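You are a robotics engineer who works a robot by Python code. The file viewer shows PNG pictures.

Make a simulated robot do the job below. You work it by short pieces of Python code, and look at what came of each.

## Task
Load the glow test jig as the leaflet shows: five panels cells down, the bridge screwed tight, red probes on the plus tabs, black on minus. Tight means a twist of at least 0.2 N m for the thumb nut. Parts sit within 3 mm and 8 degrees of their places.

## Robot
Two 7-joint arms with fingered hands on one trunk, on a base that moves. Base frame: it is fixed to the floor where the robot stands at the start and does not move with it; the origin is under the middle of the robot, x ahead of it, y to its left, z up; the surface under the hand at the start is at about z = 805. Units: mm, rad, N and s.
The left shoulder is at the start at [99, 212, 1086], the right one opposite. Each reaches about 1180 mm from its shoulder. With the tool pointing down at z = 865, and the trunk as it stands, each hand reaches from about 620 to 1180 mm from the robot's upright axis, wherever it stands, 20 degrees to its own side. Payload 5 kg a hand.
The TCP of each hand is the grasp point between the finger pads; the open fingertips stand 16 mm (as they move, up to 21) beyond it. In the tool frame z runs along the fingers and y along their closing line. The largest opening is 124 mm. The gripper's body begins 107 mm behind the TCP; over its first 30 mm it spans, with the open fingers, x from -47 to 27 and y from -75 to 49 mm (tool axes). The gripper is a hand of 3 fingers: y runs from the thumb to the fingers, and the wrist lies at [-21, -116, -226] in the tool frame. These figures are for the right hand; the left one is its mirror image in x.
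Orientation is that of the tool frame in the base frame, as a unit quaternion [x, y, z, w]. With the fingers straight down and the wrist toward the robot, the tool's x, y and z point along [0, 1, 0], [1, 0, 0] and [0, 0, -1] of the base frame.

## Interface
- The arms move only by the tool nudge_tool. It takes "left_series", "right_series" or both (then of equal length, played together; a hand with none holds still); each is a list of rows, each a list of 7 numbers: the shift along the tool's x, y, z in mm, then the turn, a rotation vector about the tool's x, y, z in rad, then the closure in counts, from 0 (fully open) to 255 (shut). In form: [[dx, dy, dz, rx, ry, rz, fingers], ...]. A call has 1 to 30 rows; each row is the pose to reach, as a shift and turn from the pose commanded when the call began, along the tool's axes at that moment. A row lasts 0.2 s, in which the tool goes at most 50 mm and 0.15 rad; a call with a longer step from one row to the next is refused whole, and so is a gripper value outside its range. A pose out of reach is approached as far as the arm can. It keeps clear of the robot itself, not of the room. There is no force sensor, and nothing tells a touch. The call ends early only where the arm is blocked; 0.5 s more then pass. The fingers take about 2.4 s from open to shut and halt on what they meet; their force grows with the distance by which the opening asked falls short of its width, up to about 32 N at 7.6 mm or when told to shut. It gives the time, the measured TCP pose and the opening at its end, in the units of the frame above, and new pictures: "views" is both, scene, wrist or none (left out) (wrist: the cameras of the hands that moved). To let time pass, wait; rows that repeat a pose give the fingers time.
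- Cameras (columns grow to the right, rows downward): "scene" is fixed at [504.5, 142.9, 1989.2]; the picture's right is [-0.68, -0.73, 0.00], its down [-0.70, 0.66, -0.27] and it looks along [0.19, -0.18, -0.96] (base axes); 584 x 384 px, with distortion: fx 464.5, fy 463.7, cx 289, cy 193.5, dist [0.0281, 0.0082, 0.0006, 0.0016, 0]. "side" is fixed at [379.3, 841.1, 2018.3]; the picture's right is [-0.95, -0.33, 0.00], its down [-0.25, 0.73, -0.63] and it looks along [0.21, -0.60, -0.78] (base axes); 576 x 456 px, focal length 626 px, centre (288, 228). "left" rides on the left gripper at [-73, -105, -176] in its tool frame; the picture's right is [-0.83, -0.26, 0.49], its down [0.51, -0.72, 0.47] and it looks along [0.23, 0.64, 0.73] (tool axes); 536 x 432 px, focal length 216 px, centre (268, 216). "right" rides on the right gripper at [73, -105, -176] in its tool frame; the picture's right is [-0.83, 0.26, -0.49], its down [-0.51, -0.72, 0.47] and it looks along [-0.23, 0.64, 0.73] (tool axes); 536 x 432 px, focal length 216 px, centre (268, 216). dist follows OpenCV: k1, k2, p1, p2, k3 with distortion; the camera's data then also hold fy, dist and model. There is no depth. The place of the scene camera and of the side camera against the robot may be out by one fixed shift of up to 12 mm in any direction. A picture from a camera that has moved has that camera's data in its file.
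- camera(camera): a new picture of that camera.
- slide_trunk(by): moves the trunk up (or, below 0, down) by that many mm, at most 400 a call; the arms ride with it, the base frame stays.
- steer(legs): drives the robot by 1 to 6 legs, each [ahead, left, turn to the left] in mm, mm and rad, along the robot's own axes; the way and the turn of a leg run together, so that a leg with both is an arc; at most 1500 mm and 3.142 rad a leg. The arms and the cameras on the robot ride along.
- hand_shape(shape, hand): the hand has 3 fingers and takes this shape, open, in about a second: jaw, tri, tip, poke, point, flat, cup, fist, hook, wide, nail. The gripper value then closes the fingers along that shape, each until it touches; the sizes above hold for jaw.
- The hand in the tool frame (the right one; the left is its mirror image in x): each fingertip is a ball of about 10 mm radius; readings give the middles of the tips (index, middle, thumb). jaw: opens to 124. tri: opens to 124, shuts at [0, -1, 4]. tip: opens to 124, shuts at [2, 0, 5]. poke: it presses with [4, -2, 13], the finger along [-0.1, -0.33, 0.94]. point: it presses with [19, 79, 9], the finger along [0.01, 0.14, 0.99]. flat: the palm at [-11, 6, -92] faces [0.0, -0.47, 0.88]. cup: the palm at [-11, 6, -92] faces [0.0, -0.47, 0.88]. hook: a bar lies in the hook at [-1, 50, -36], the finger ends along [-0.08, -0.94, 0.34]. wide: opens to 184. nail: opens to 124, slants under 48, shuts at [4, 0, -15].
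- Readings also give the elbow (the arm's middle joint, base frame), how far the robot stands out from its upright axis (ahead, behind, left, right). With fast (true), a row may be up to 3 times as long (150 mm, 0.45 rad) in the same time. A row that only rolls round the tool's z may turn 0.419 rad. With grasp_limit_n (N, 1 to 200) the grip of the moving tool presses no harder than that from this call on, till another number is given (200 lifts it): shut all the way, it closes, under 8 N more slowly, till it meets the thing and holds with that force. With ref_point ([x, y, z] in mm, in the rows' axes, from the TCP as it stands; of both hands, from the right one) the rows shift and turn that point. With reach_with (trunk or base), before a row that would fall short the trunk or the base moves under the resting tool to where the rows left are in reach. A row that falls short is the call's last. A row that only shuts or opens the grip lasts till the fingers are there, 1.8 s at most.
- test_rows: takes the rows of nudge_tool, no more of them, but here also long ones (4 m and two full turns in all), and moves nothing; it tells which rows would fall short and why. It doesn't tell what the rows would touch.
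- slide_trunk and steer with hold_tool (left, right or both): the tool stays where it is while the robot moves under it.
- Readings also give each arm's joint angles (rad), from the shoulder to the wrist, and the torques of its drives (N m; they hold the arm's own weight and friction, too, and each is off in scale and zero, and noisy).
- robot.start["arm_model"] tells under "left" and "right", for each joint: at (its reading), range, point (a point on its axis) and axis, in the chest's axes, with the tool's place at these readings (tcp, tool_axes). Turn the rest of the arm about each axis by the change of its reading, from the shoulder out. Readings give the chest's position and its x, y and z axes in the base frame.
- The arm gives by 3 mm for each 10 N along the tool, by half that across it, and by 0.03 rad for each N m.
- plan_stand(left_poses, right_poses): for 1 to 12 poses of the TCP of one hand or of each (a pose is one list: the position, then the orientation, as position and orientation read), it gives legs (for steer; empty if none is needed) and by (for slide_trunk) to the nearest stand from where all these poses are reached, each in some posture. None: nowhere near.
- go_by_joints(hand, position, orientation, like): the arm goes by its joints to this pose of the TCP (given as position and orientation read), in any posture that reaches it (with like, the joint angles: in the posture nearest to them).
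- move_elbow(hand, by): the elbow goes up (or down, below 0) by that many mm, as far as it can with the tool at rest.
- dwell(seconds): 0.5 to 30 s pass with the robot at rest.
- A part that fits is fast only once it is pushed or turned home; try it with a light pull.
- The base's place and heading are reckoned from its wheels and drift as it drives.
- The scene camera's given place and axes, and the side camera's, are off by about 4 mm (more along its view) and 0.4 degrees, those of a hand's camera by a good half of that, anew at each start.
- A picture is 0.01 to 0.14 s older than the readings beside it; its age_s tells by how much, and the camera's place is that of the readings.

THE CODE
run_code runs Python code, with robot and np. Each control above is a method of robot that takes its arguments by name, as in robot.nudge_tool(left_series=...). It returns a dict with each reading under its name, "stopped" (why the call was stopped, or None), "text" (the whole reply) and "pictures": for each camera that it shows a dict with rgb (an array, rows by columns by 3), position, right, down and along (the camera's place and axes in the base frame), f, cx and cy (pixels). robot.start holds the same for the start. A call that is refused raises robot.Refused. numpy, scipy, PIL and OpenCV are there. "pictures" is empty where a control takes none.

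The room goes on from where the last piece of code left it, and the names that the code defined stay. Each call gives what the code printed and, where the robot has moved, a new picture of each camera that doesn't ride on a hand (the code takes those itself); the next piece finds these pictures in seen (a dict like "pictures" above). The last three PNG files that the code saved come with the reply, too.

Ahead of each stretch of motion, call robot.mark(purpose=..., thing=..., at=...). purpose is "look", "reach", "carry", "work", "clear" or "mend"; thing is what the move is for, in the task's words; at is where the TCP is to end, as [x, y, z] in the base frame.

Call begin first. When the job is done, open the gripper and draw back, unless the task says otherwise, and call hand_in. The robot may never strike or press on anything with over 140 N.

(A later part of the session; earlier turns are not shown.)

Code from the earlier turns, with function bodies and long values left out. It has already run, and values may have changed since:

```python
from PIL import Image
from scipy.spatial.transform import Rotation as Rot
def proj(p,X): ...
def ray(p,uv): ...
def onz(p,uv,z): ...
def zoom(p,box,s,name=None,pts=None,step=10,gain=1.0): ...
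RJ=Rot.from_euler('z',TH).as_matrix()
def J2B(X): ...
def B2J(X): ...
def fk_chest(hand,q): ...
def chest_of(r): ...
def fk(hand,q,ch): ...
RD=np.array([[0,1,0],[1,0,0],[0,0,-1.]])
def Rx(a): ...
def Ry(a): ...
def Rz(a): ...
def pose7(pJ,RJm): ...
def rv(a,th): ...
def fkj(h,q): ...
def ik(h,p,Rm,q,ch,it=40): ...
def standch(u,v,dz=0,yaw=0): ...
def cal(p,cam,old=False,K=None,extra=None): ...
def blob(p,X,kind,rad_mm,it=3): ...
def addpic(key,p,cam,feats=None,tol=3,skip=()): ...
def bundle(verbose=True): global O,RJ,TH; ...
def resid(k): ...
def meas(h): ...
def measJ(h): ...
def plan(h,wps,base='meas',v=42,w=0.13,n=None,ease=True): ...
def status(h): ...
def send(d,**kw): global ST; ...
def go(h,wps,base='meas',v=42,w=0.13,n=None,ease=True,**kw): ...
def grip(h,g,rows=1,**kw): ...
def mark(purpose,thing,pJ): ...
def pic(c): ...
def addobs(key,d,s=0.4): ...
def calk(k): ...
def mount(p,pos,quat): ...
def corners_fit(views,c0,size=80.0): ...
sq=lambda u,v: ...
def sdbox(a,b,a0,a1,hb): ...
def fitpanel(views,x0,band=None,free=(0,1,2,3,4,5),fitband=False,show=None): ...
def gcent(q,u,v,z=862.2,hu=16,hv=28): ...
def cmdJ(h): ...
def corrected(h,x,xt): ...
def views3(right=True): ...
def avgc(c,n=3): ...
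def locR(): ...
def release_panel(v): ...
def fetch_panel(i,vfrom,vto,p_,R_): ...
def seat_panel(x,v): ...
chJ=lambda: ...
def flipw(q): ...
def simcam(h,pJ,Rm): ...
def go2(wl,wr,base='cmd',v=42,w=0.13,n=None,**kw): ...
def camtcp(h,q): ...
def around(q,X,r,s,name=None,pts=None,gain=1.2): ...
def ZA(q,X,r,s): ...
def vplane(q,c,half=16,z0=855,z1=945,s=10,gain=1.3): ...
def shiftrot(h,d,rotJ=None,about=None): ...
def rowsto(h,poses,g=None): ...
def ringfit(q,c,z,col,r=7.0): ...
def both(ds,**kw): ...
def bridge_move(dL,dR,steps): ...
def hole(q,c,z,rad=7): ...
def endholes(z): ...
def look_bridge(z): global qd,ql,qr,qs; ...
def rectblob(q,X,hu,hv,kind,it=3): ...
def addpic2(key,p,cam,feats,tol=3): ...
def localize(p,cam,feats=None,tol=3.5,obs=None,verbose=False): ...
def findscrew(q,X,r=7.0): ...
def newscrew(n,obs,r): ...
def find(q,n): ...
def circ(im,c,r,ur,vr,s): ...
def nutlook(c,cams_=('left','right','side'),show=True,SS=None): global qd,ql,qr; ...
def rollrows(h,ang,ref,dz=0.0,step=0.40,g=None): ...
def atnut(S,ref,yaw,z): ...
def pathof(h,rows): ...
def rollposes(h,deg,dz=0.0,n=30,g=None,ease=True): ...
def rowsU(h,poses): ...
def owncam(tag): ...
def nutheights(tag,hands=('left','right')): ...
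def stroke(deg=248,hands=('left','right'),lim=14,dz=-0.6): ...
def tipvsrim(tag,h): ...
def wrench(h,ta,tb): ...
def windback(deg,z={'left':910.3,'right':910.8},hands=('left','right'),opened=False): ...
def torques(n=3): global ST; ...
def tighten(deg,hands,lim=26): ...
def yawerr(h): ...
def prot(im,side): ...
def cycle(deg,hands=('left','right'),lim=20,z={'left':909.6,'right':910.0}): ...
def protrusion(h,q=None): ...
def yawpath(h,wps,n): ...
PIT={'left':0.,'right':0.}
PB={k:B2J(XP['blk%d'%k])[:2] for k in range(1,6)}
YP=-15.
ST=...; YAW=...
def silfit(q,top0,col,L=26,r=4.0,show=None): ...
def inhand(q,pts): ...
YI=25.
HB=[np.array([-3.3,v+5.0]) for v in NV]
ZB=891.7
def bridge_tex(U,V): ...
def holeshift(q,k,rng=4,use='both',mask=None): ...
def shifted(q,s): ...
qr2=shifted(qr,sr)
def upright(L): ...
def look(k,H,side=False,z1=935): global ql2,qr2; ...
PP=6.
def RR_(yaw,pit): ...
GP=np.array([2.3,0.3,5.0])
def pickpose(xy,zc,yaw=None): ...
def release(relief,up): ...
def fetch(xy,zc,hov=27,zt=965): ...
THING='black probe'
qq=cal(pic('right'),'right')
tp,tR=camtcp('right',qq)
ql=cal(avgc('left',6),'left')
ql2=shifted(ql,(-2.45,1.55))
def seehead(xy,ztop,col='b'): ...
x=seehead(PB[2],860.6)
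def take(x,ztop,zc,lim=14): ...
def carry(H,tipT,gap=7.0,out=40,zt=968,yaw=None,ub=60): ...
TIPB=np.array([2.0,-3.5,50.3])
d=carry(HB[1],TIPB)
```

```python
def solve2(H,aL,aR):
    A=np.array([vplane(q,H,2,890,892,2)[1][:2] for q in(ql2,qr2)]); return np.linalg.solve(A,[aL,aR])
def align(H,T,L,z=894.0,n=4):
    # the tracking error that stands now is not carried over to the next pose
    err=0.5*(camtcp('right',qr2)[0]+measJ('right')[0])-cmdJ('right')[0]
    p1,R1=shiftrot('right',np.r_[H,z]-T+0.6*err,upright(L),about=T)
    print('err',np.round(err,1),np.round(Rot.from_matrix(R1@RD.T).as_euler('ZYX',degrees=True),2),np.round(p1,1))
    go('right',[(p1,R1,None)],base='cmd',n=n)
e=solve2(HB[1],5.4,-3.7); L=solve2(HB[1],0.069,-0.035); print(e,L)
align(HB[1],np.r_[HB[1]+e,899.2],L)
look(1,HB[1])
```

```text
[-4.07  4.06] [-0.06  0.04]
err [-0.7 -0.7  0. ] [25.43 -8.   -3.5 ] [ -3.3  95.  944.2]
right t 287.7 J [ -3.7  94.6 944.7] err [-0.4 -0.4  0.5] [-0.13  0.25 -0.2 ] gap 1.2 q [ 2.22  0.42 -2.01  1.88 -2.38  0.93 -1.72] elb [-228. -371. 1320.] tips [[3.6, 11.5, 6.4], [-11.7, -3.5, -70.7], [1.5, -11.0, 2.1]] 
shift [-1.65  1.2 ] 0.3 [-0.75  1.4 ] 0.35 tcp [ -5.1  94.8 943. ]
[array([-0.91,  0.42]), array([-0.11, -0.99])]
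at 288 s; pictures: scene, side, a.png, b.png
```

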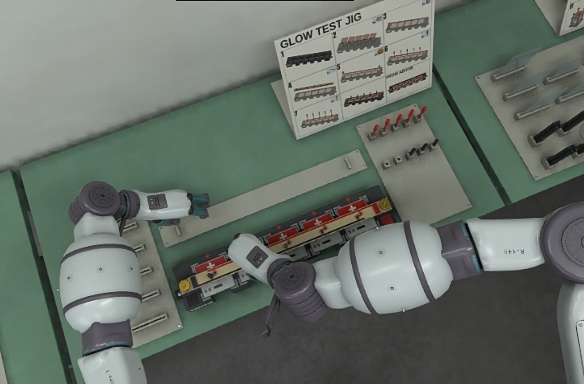

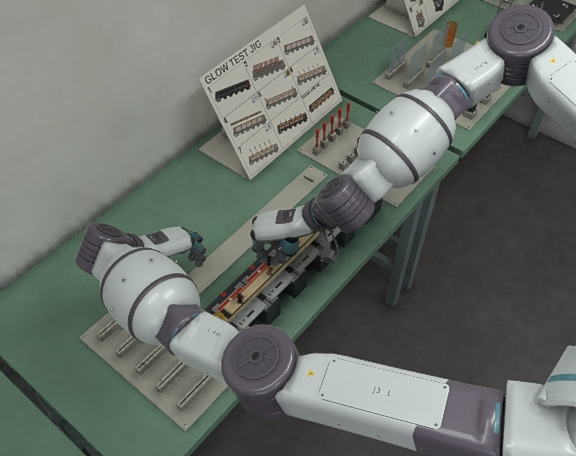

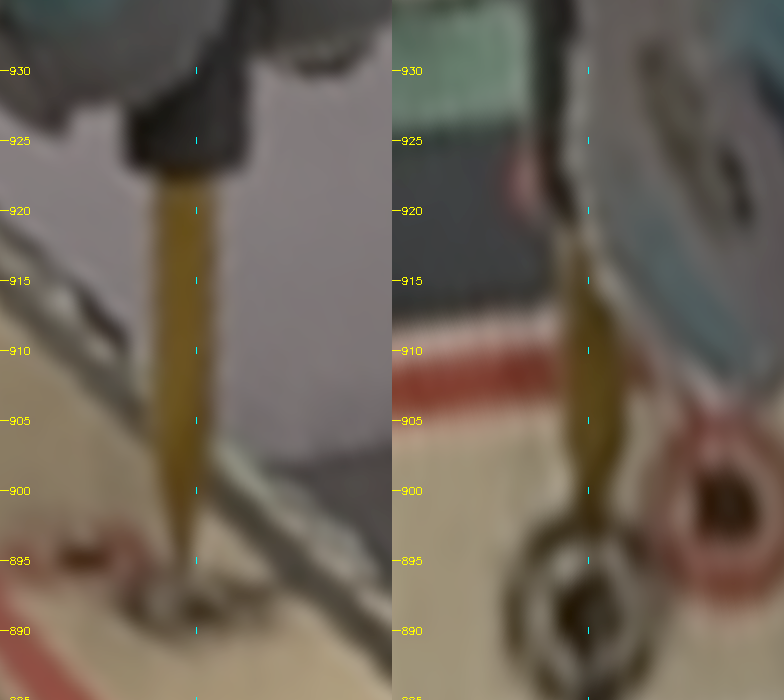

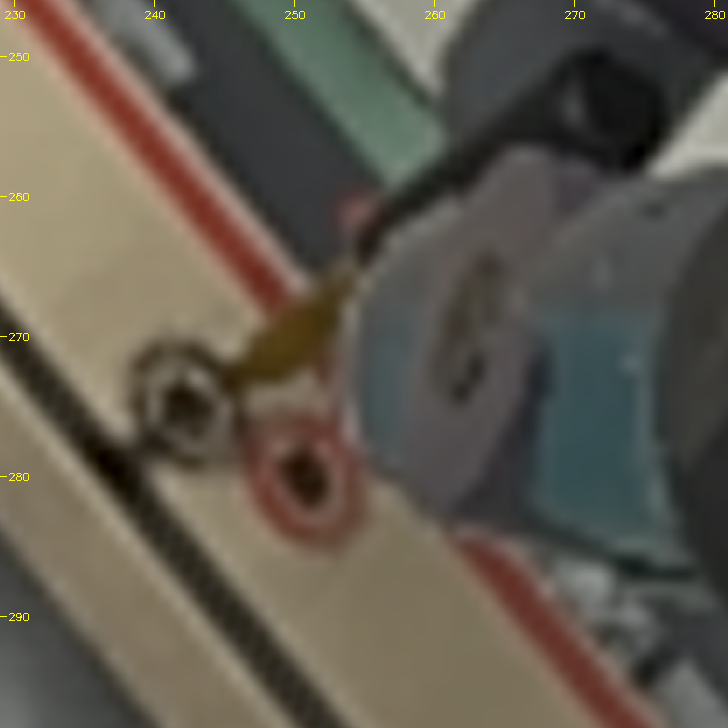

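```python
def enter(c,dz=(0.3,2.5,5.5,8.5)):
    p,Rm=cmdJ('right'); c=np.r_[c,0.]
    send({'right':rowsto('right',[(p+c+[0,0,-z],Rm) for z in dz])})
def home(dz,c=(0,0),push=2.2):
    p,Rm=cmdJ('right'); c=np.r_[c,0.]; T0=ST['right_joint torques']
    mark('work',THING,p+c-[0,0,dz])
    zs=list(np.linspace(0,dz-2.5,max(2,int(np.ceil(dz/6)))+1)[1:])+[dz,dz+push]
    send({'right':rowsto('right',[(p+c+[0,0,-z],Rm) for z in zs])})
    print('wrench',wrench('right',ST['right_joint torques'],T0)[0],'camtcp',np.round(camtcp('right',cal(pic('right'),'right'))[0],1),'cmd',np.round(cmdJ('right')[0],1))
enter((-0.9,0.3))
look(1,HB[1])
```

```text
right t 288.9 J [ -4.5  94.5 934.9] err [-0.3 -0.7 -0.8] [-0.03  0.2  -0.19] gap 1.2 q [ 2.21  0.42 -2.01  1.88 -2.39  0.93 -1.72] elb [-227. -370. 1314.] tips [[3.9, 9.5, 4.7], [-11.7, -3.5, -70.7], [1.3, -12.2, 4.4]] 
shift [-2.1  1.2] 0.39 [-0.2  1.1] 0.56 tcp [ -3.9  94.3 935. ]
[array([-0.91,  0.42]), array([-0.11, -0.99])]
at 289 s; pictures: scene, side, a.png, b.png
```

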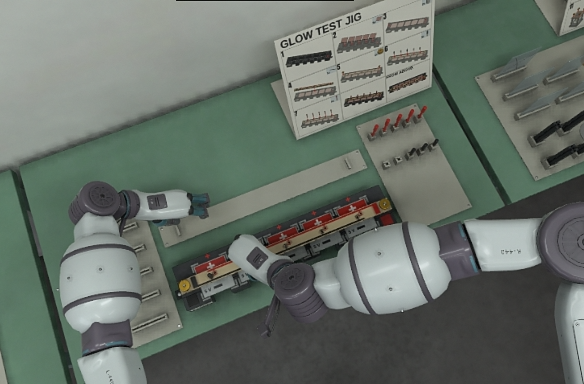

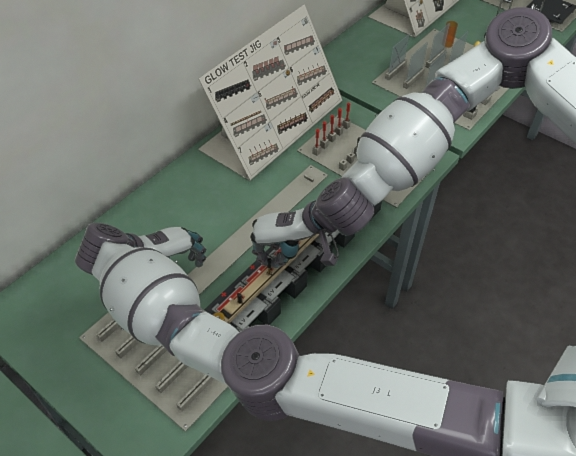

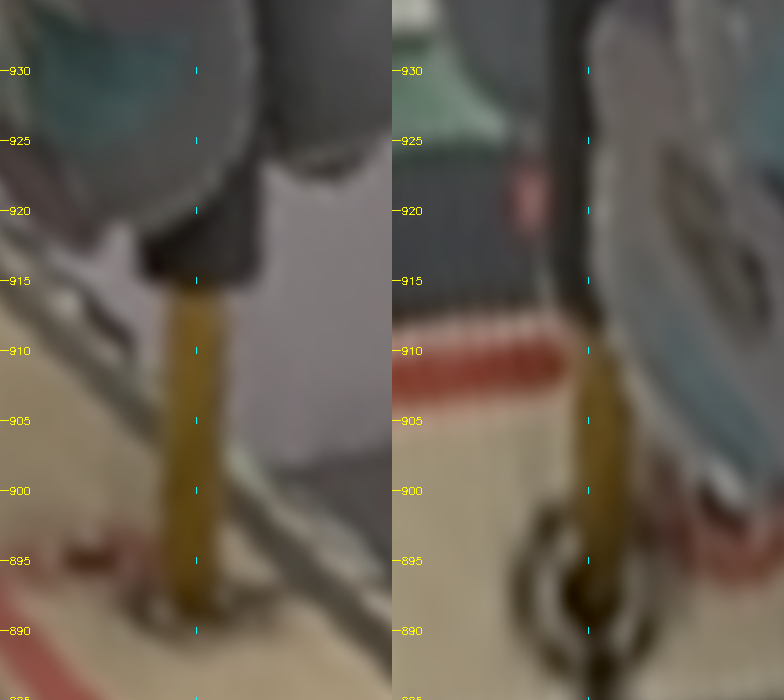

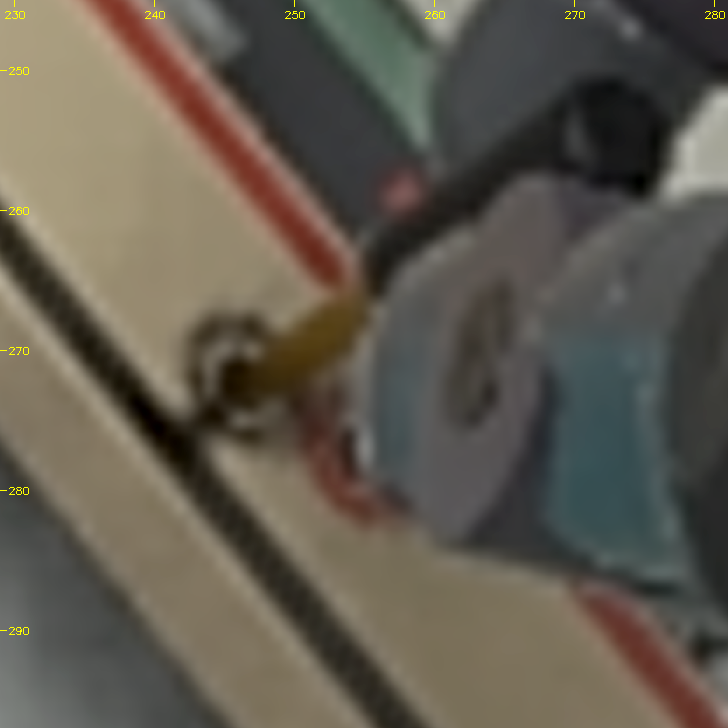

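```python
home(23.6,(0,0.6))
ql=shifted(cal(avgc('left',6),'left'),(-1.65,1.2)); Image.fromarray(vplane(ql,HB[1],14,885,935,14)[0]).save('a.png')
```

```text
right t 290.5 J [ -4.6  96.6 911.1] err [-0.4  0.8  1.2] [ 0.08  0.16 -0.19] gap 0.1 q [ 2.18  0.41 -2.03  1.87 -2.44  0.92 -1.69] elb [-223. -369. 1297.] tips [[4.2, 10.5, 5.8], [-11.7, -3.5, -70.7], [-0.6, -11.0, 3.3]] 
wrench [ 0.1 -1.4 -2.6] camtcp [ -3.8  95.9 911.6] cmd [ -4.2  95.9 909.9]
at 290 s; pictures: scene, side, a.png
```

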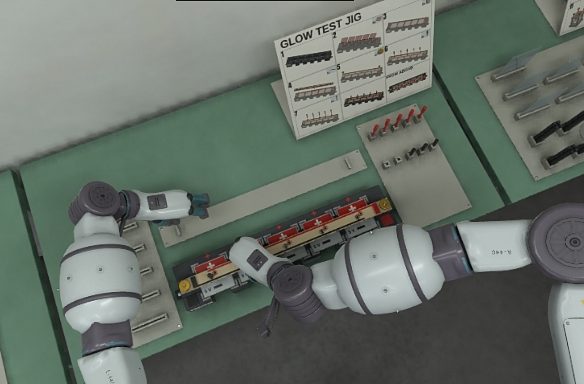

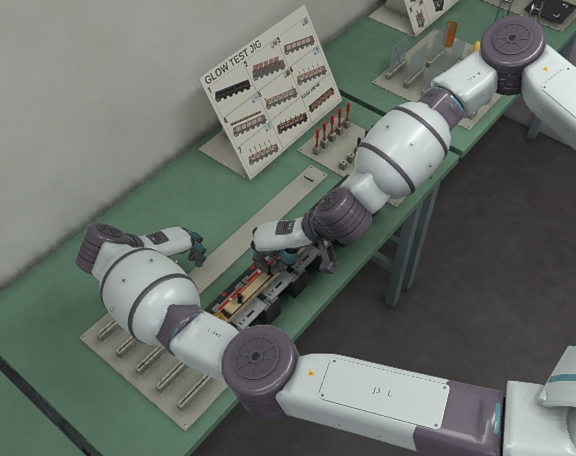

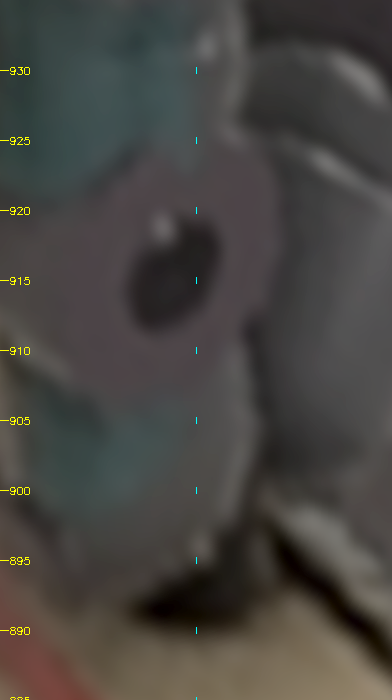

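```python
GP=np.array([0.2,0.3,5.0])
SLs=[(-2.45,1.55),(-1.6,1.2),(-0.9,0.9),(-0.65,0.75),(-0.6,0.6)]
def seatview(k,H,z1=935,name='c.png'):
    ql=shifted(cal(avgc('left',6),'left'),SLs[k]); Image.fromarray(vplane(ql,H,14,885,z1,12)[0]).save(name)
release(1.5,40)
fetch(PB[3]+[0.7,-1.2],851)
x=seehead(PB[3]+[0.9,-1.5],860.6); seatview(1,HB[1])
```

```text
right t 293.4 J [ -4.4  95.1 952.3] err [-0.2 -0.8  0.9] [ 0.13  0.01 -0.1 ] gap 31.3 q [ 2.23  0.42 -2.    1.89 -2.37  0.93 -1.73] elb [-228. -372. 1324.] tips [[0.9, 26.1, 4.2], [-13.0, -5.2, -57.9], [-0.8, -26.4, 4.0]] 
right t 296.8 J [ 109.9 -408.3  881.2] err [-0.2 -1.3 -1.7] [0.27 0.14 0.03] gap 31.3 q [ 2.2   0.98 -2.16  1.61 -2.31  0.77 -1.77] elb [-382. -587. 1284.] tips [[0.9, 26.1, 4.2], [-13.0, -5.2, -57.9], [-0.8, -26.4, 4.0]] 
head [ 110.06 -405.67   -0.11   -0.12    4.52] 0.13 tcp [ 108.6 -407.   881. ] cmd [ 110.  -407.   882.9]
at 297 s; pictures: scene, side, a.png, c.png
```

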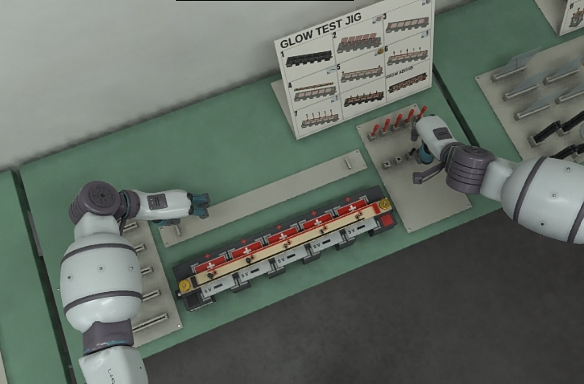

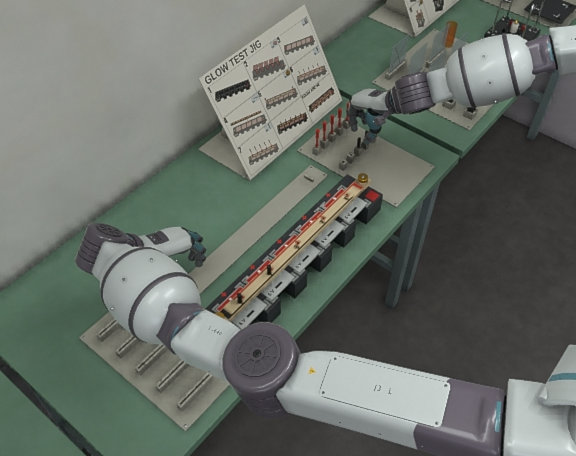

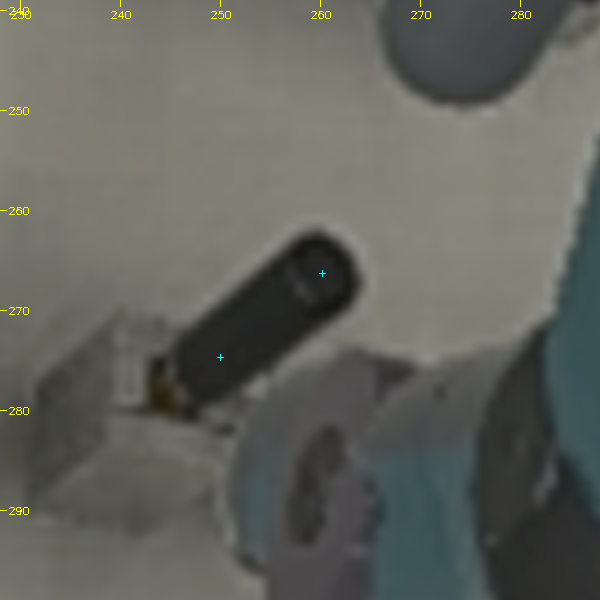

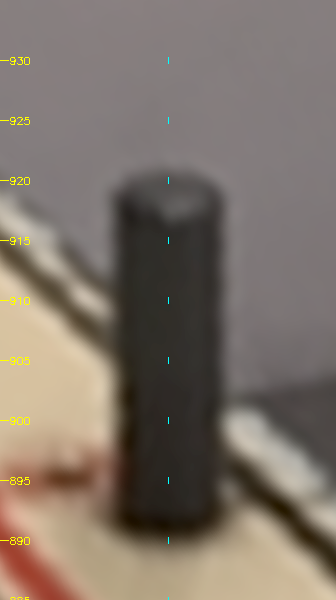

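```python
def take(xy,ztop,zc,lim=14,col='b'):
    pg,Rg=pickpose(xy,zc)
    go('right',[(pg,Rg,200)],base='cmd',n=4)
    qr=cal(avgc('right',6),'right'); tp,tR=camtcp('right',qr); tb=0.4*tp+0.35*measJ('right')[0]+0.25*pg
    qr=dict(qr,position=qr['position']+RJ@(tb-tp))
    x,e=(silfit(qr,np.r_[xy,ztop],col,L=10,r=4.5) if col=='b' else redfit(qr,np.r_[xy,ztop]))
    t=tR.T@(np.r_[x[:2],zc]-tb); print('head',np.round(x,2),round(e,2),'in tool',np.round(t,2))
    around(qr,J2B(np.r_[xy,ztop-8]),30,10,'c.png',J2B(np.array([np.r_[x[:2],ztop]])))
    return t
def pinch(dx=0.,lim=14):
    p,Rm=cmdJ('right'); p=p+Rm@[dx,0,0]
    if dx: send({'right':rowsto('right',[(p,Rm,205)]+[(p,Rm,255)]*4)},grasp_limit_n=lim)
    else: grip('right',255,rows=4,grasp_limit_n=lim)
t=take(np.array([110.5,-406.1]),860.8,851)
```

```text
right t 297.8 J [ 108.9 -406.4  856.5] err [-0.8 -0.3  0.6] [ 0.28 -0.02 -0.07] gap 25.7 q [ 2.15  0.96 -2.15  1.59 -2.36  0.75 -1.73] elb [-374. -584. 1268.] tips [[2.1, 20.4, 5.0], [-12.5, -4.2, -57.4], [0.8, -22.6, 3.0]] 
head [ 114.3  -405.15    0.18   -9.25    4.04] 0.27 in tool [1.98 4.57 5.33]
at 298 s; pictures: scene, side, c.png
```

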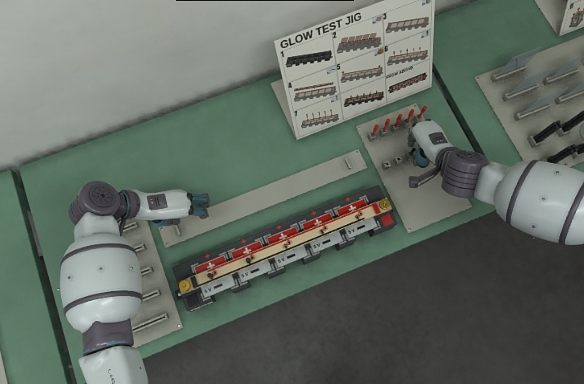

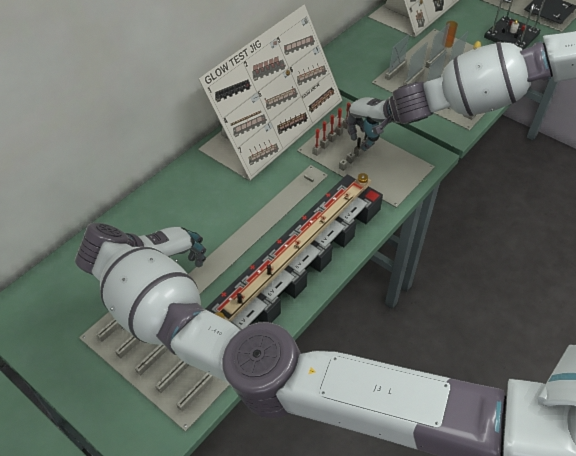

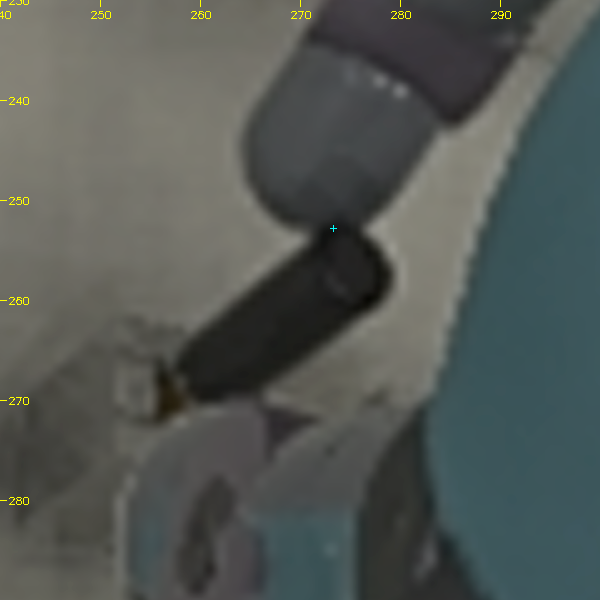

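```python
def headtool(uv,ztop,zc):
    qr=cal(pic('right'),'right'); tp,tR=camtcp('right',qr); tb=0.4*tp+0.35*measJ('right')[0]+0.25*cmdJ('right')[0]
    X=B2J(onz(dict(qr,position=qr['position']+RJ@(tb-tp)),uv,ztop)); return tR.T@(np.r_[X[:2],zc]-tb)
t=headtool((274.8,256.8),860.8,851); print(t)
assert abs(t[0]-0.3)<1.0
pinch()
assert ST['right_finger_gap']>3
TIPB=np.array([0.3,-4.0,50.3])
d=carry(HB[2],TIPB); send(d)
look(2,HB[2])
```

```text
[-0.59  1.15  4.97]
right t 299.7 J [ 108.8 -406.8  856.6] err [-0.9 -0.7  0.7] [ 0.28 -0.02 -0.07] gap 5.6 q [ 2.15  0.96 -2.15  1.59 -2.36  0.75 -1.73] elb [-374. -586. 1267.] tips [[3.5, 8.8, 4.3], [-11.9, -4.4, -67.4], [-1.0, -14.7, 3.3]] 
tip path [[111, -406, 817], [111, -406, 832], [111, -406, 847], [108, -389, 862], [103, -352, 876], [95, -307, 889], [87, -265, 899], [77, -230, 906], [65, -195, 913], [52, -160, 917], [39, -124, 917], [26, -85, 915], [13, -48, 912], [4, -19, 908], [-2, -1, 902], [-3, 5, 899]]
right t 303.4 J [ -5.5   3.3 947.2] err [-1.2 -0.9 -1.9] [ 0.07  0.02 -0.01] gap 5.5 q [ 2.26  0.61 -2.05  1.95 -2.31  0.81 -1.84] elb [-271. -454. 1324.] tips [[3.1, 10.9, 6.2], [-12.1, -2.1, -70.9], [1.5, -14.3, 2.6]] 
shift [-1.85  1.25] 0.21 [-0.3   0.65] 0.36 tcp [ -4.7   4.8 947.9]
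[array([-0.95,  0.31]), array([-0.1 , -0.99])]
at 303 s; pictures: scene, side, a.png, b.png
```

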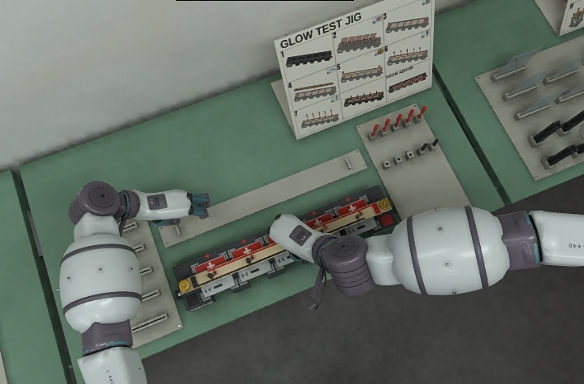

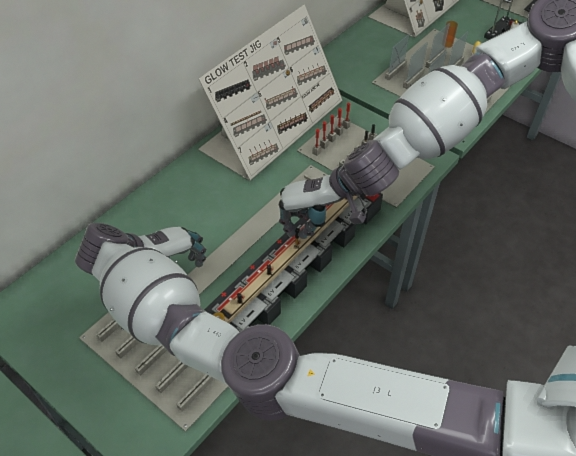

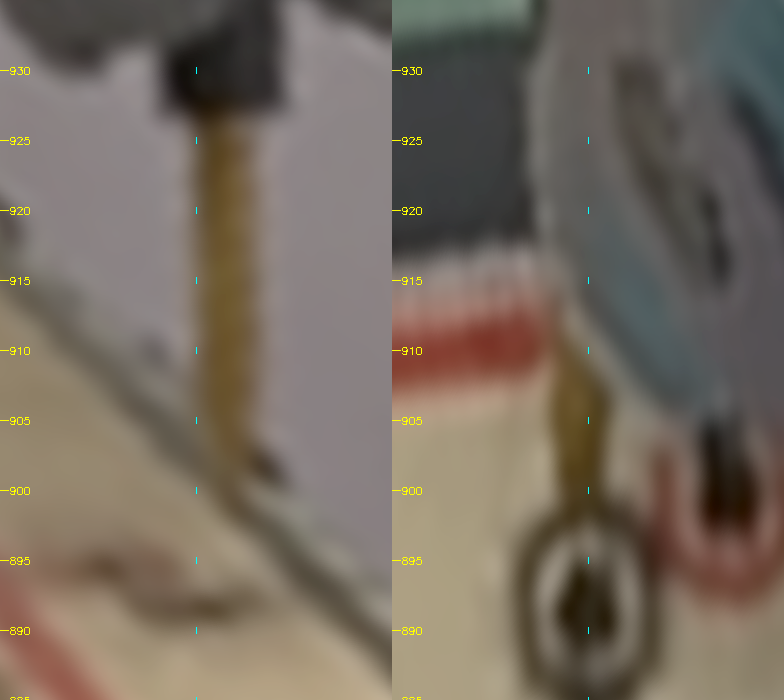

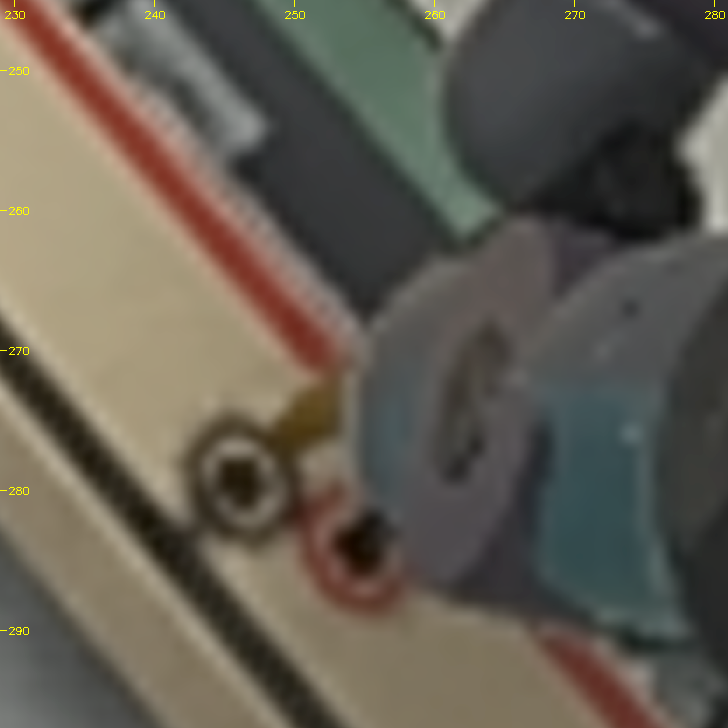

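```python
def dip(H,T,L=(0,0),z=889.8):
    err=0.5*(camtcp('right',qr2)[0]+measJ('right')[0])-cmdJ('right')[0]
    D=upright(np.array(L,float)); d=np.r_[H,z]-T+0.6*err; top=d*[1,1,0]
    ps_=[shiftrot('right',top*0.6+[0,0,d[2]*0.15],Rot.from_rotvec(Rot.from_matrix(D).as_rotvec()*0.6).as_matrix(),about=T)]
    ps_+=[shiftrot('right',top+[0,0,d[2]*f],D,about=T) for f in(0.35,0.58,0.8,1.0)]
    print('err',np.round(err,1),'move',np.round(d,1)); send({'right':rowsto('right',ps_)})
e=solve2(HB[2],2.15,-0.45); print(e)
dip(HB[2],np.r_[HB[2]+e,898.5],(0,0.012))
look(2,HB[2])
```

```text
[-2.05  0.66]
err [-0.8 -0.1 -1.6] move [ 1.6 -0.7 -9.7]
right t 304.7 J [ -1.2   3.2 939.3] err [ 1.6 -0.9 -0.2] [0.28 0.1  0.04] gap 5.5 q [ 2.24  0.61 -2.05  1.94 -2.32  0.81 -1.84] elb [-268. -455. 1321.] tips [[3.1, 10.9, 6.2], [-12.1, -2.1, -70.9], [1.5, -14.3, 2.6]] 
shift [-1.35  0.85] 0.19 [-0.    0.95] 0.49 tcp [ -3.    4.  940.1]
[array([-0.95,  0.31]), array([-0.1 , -0.99])]
at 305 s; pictures: scene, side, a.png, b.png
```

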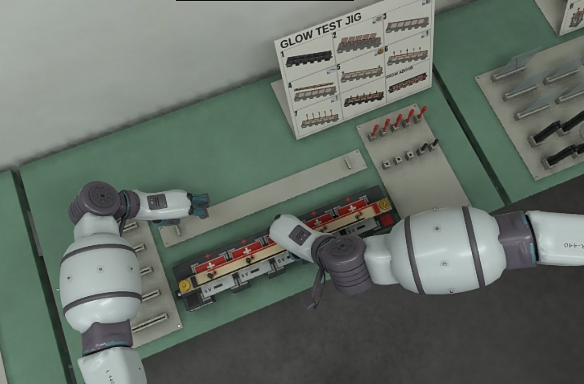

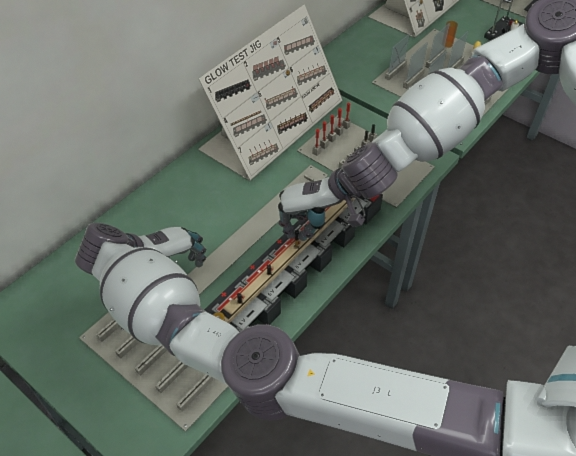

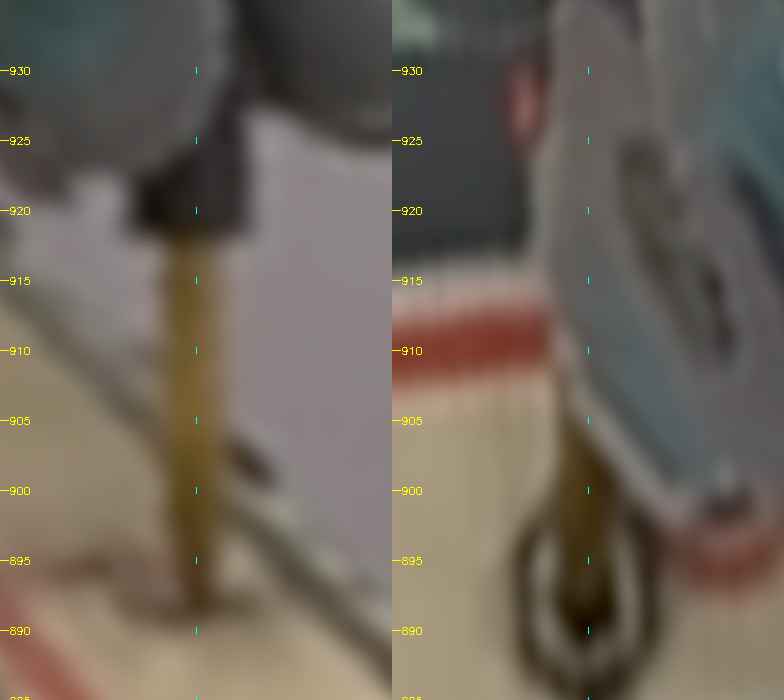

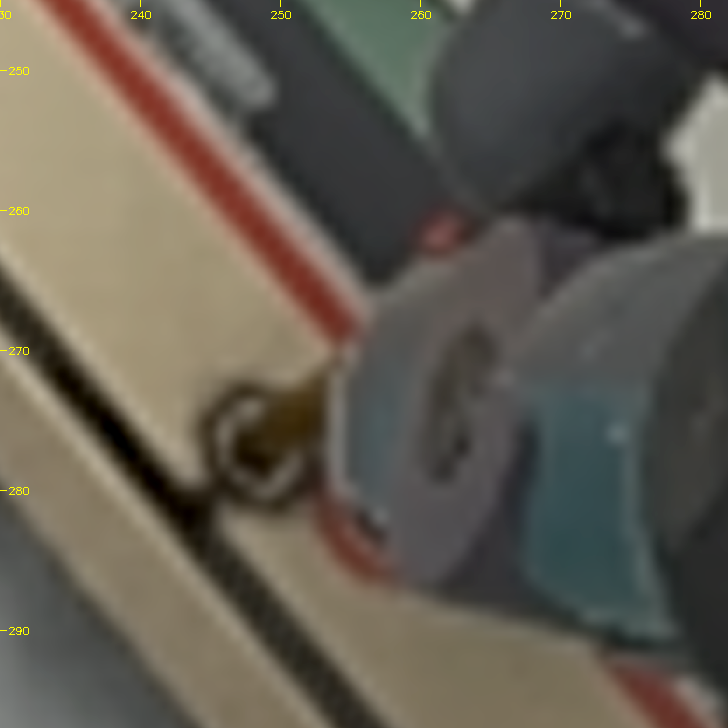

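```python
def zmeas(): return 0.5*(camtcp('right',cal(pic('right'),'right'))[0][2]+measJ('right')[0][2])
z0=zmeas(); home(27.0,push=2.0); z1=zmeas(); print('went',z0-z1)
seatview(2,HB[2],name='b.png')
assert z0-z1>25.3
release(max(0.5,z1-cmdJ('right')[0][2]-0.3),40)
fetch(PB[4]+[0.5,-0.8],851)
x=seehead(PB[4]+[0.5,-0.8],860.8); print('meas-cam',np.round(measJ('right')[0]-camtcp('right',cal(pic('right'),'right'))[0],1)); seatview(2,HB[2])
```

```text
right t 306.6 J [ -3.7   4.4 911.6] err [-0.9  0.3  1.1] [0.28 0.09 0.13] gap 5.6 q [ 2.19  0.6  -2.05  1.92 -2.38  0.8  -1.82] elb [-264. -456. 1301.] tips [[3.1, 9.7, 5.3], [-12.1, -2.1, -70.9], [1.5, -14.3, 2.6]] 
wrench [-2.7 -2.6 -3. ] camtcp [ -2.6   4.8 911.3] cmd [ -2.8   4.  910.5]
went 28.24114829044106
right t 309.3 J [ -3.5   3.1 951.7] err [-0.7 -1.   0.5] [0.28 0.09 0.13] gap 34.0 q [ 2.27  0.61 -2.05  1.94 -2.3   0.8  -1.84] elb [-268. -454. 1332.] tips [[2.3, 26.7, 4.8], [-12.4, -4.2, -57.8], [-0.1, -26.5, 3.4]] 
right t 312.5 J [ 109.3 -443.2  881.8] err [-0.1 -1.5 -1.1] [-0.06  0.28 -0.09] gap 34.0 q [ 2.19  1.01 -2.16  1.58 -2.28  0.73 -1.84] elb [-398. -597. 1281.] tips [[2.3, 26.7, 4.8], [-12.4, -4.2, -57.8], [-0.1, -26.5, 3.4]] 
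head [ 111.14 -441.41   -0.07   -0.01    4.53] 0.11 tcp [ 108.8 -442.5  882.5] cmd [ 109.4 -441.7  882.9]
meas-cam [ 0.5 -0.7 -0.7]
at 312 s; pictures: scene, side, b.png, a.png, c.png
```

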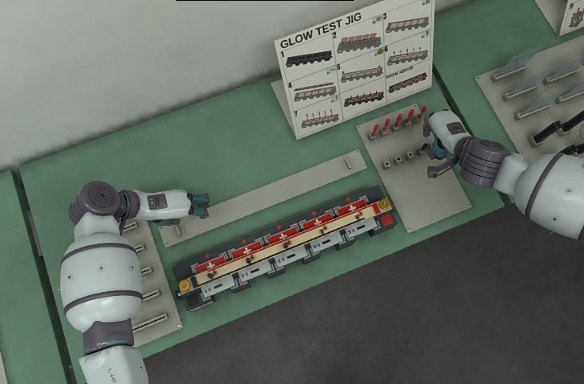

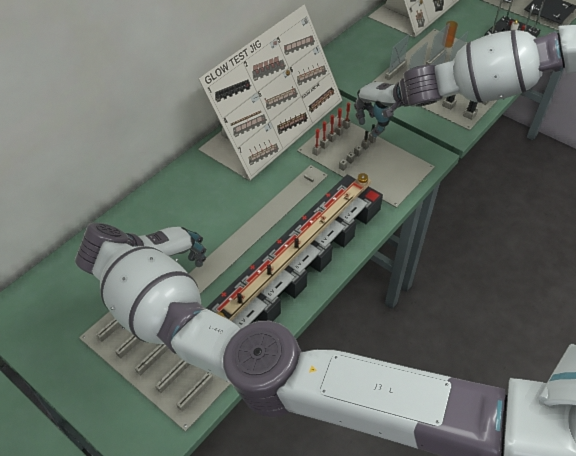

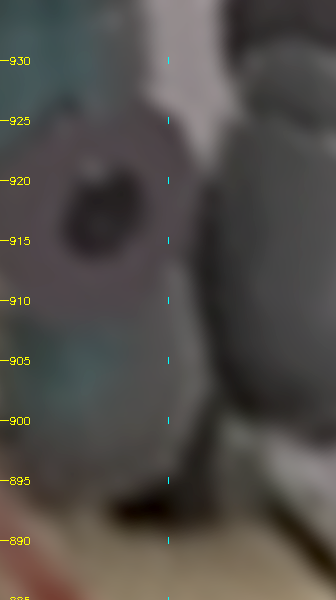

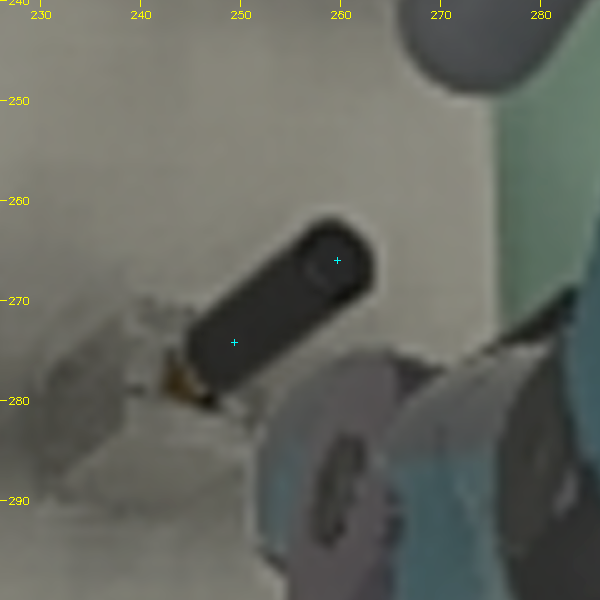

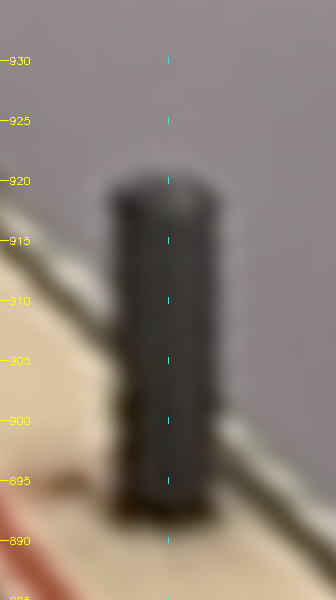

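```python
def topfit(q,top0,r=4.5):
    """outline fit with a fixed dark threshold, so that the grey fingertip counts as background"""
    g=q['rgb'][...,1].astype(float); c=np.round(proj(q,J2B(np.array(top0)-[0,0,8]))).astype(int); fg=np.median(g[c[1]-1:c[1]+2,c[0]-1:c[0]+2])
    im=np.clip(g,fg,fg+42); return silfit(dict(q,rgb=np.dstack([im]*3)),top0,'b',L=24,r=r)
def take(xy,ztop,zc,col='b'):
    pg,Rg=pickpose(xy,zc)
    go('right',[(pg,Rg,200)],base='cmd',n=4)
    qr=cal(avgc('right',6),'right'); tp,tR=camtcp('right',qr); tb=0.4*tp+0.35*measJ('right')[0]+0.25*pg
    qr=dict(qr,position=qr['position']+RJ@(tb-tp))
    x,e=(topfit(qr,np.r_[xy,ztop]) if col=='b' else redfit(qr,np.r_[xy,ztop]))
    t=tR.T@(np.r_[x[:2]+x[2:4]*(ztop-zc)/24,zc]-tb); print('head',np.round(x,2),round(e,2),'in tool',np.round(t,2),'px',np.round(proj(qr,J2B(np.r_[x[:2],ztop])),1))
    around(qr,J2B(np.r_[xy,ztop-8]),30,10,'c.png',J2B(np.array([np.r_[x[:2],ztop]])))
    return t
t=take(np.array([111.0,-441.5]),860.8,851)
assert -1.6<t[0]<0.9
pinch()
assert ST['right_finger_gap']>3
TIPB=np.array([0.6,-5.0,50.3])
d=carry(HB[3],TIPB); send(d)
look(3,HB[3])
```

```text
right t 313.7 J [ 109.9 -441.9  855.8] err [-0.3 -0.5 -0.1] [-0.14  0.2  -0.09] gap 24.0 q [ 2.14  1.   -2.15  1.56 -2.33  0.7  -1.8 ] elb [-388. -593. 1267.] tips [[2.7, 23.0, 6.1], [-13.2, -4.8, -57.3], [0.3, -24.8, 3.5]] 
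head [ 110.49 -441.4     0.22   -0.55    4.23] 0.18 in tool [0.14 0.32 4.14] px [274.3 256.9]
right t 315.7 J [ 109.7 -442.1  855.7] err [-0.4 -0.6 -0.2] [ 0.03  0.21 -0.09] gap 2.2 q [ 2.14  1.   -2.15  1.56 -2.33  0.7  -1.8 ] elb [-388. -593. 1267.] tips [[3.3, 9.7, 5.8], [-13.1, -3.9, -69.1], [0.4, -14.7, 2.6]] 
Traceback (most recent call last):
  File "code125", line 17, in <module>
    assert ST['right_finger_gap']>3
           ^^^^^^^^^^^^^^^^^^^^^^^^
AssertionError
at 316 s; pictures: scene, side, c.png
```

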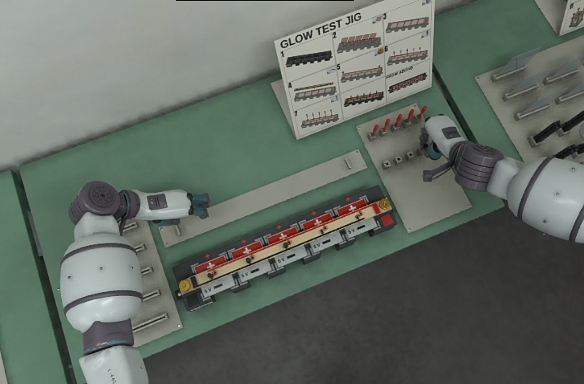

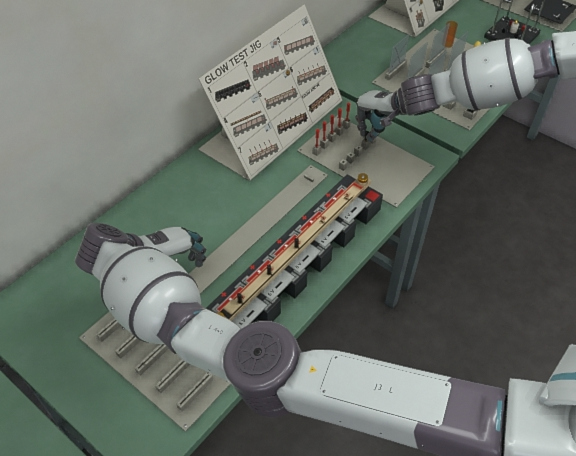

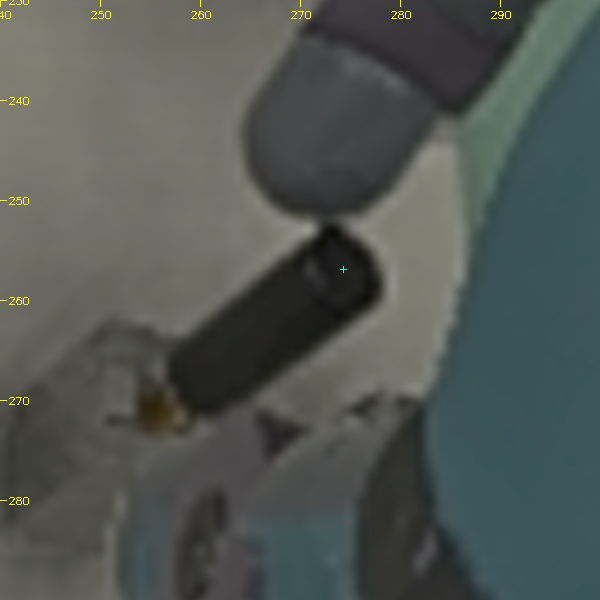

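```python
qr=cal(avgc('right',6),'right'); zoom(qr,(240,235,295,290),12,'a.png')
```

```text
at 316 s; pictures: a.png
```

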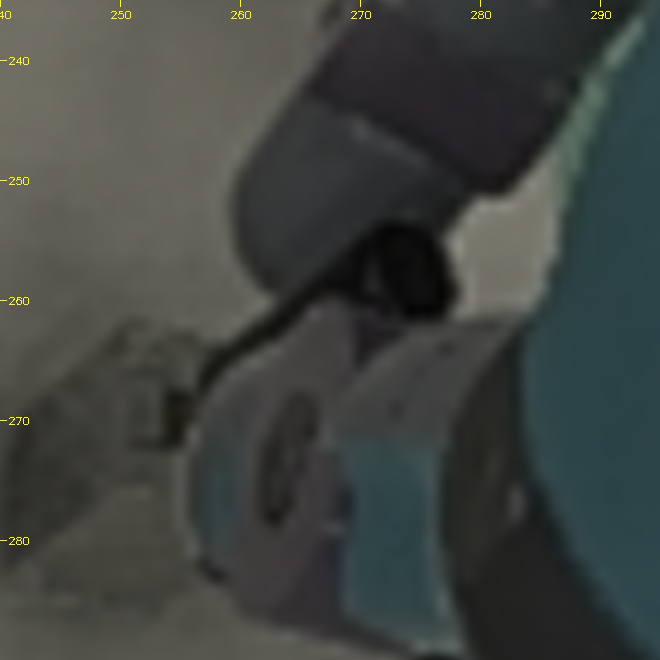

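```python
TIPB=np.array([0.8,-5.0,50.3])
d=carry(HB[3],TIPB); send(d)
look(3,HB[3])
qq=localize(avgc('right',6),'right',verbose=True); around(qq,J2B(np.r_[HB[2],905]),28,12,'c.png',J2B(np.array([np.r_[HB[2],z] for z in(891.7,918.7)])))
```

```text
tip path [[111, -441, 818], [111, -441, 834], [111, -440, 848], [109, -421, 861], [105, -384, 872], [99, -336, 883], [91, -289, 893], [82, -251, 902], [63, -217, 913], [42, -184, 917], [21, -147, 914], [4, -116, 908], [-2, -96, 902], [-3, -90, 899]]
right t 319.0 J [ -4.6 -91.4 947.8] err [-1.4 -0.6 -1.4] [ 0.12 -0.13  0.15] gap 1.9 q [ 2.28  0.79 -2.1   1.99 -2.29  0.71 -1.97] elb [-322. -526. 1324.] tips [[3.3, 9.7, 5.8], [-13.7, -3.1, -71.6], [0.4, -14.0, 3.3]] 
shift [-2.    1.15] 0.37 [0.25 0.65] 0.34 tcp [ -5.  -90.1 948.4]
[array([-0.97,  0.25]), array([-0.1, -1. ])]
loc [-0.5 -0.3  0.7 -0.7  1.6  0.4] {'min1': [0.1, -0.0], 'plus1': [-0.1, -0.1], 'min2': [0.0, -0.1], 'plus2': [-0.0, -0.0], 'min3': [0.1, 0.2], 'plus3': [-0.2, -0.0], 'min4': [-0.0, 0.1], 'min5': [0.1, -0.1], 'plus5': [-0.1, 0.1]}
at 319 s; pictures: scene, side, a.png, b.png, c.png
```

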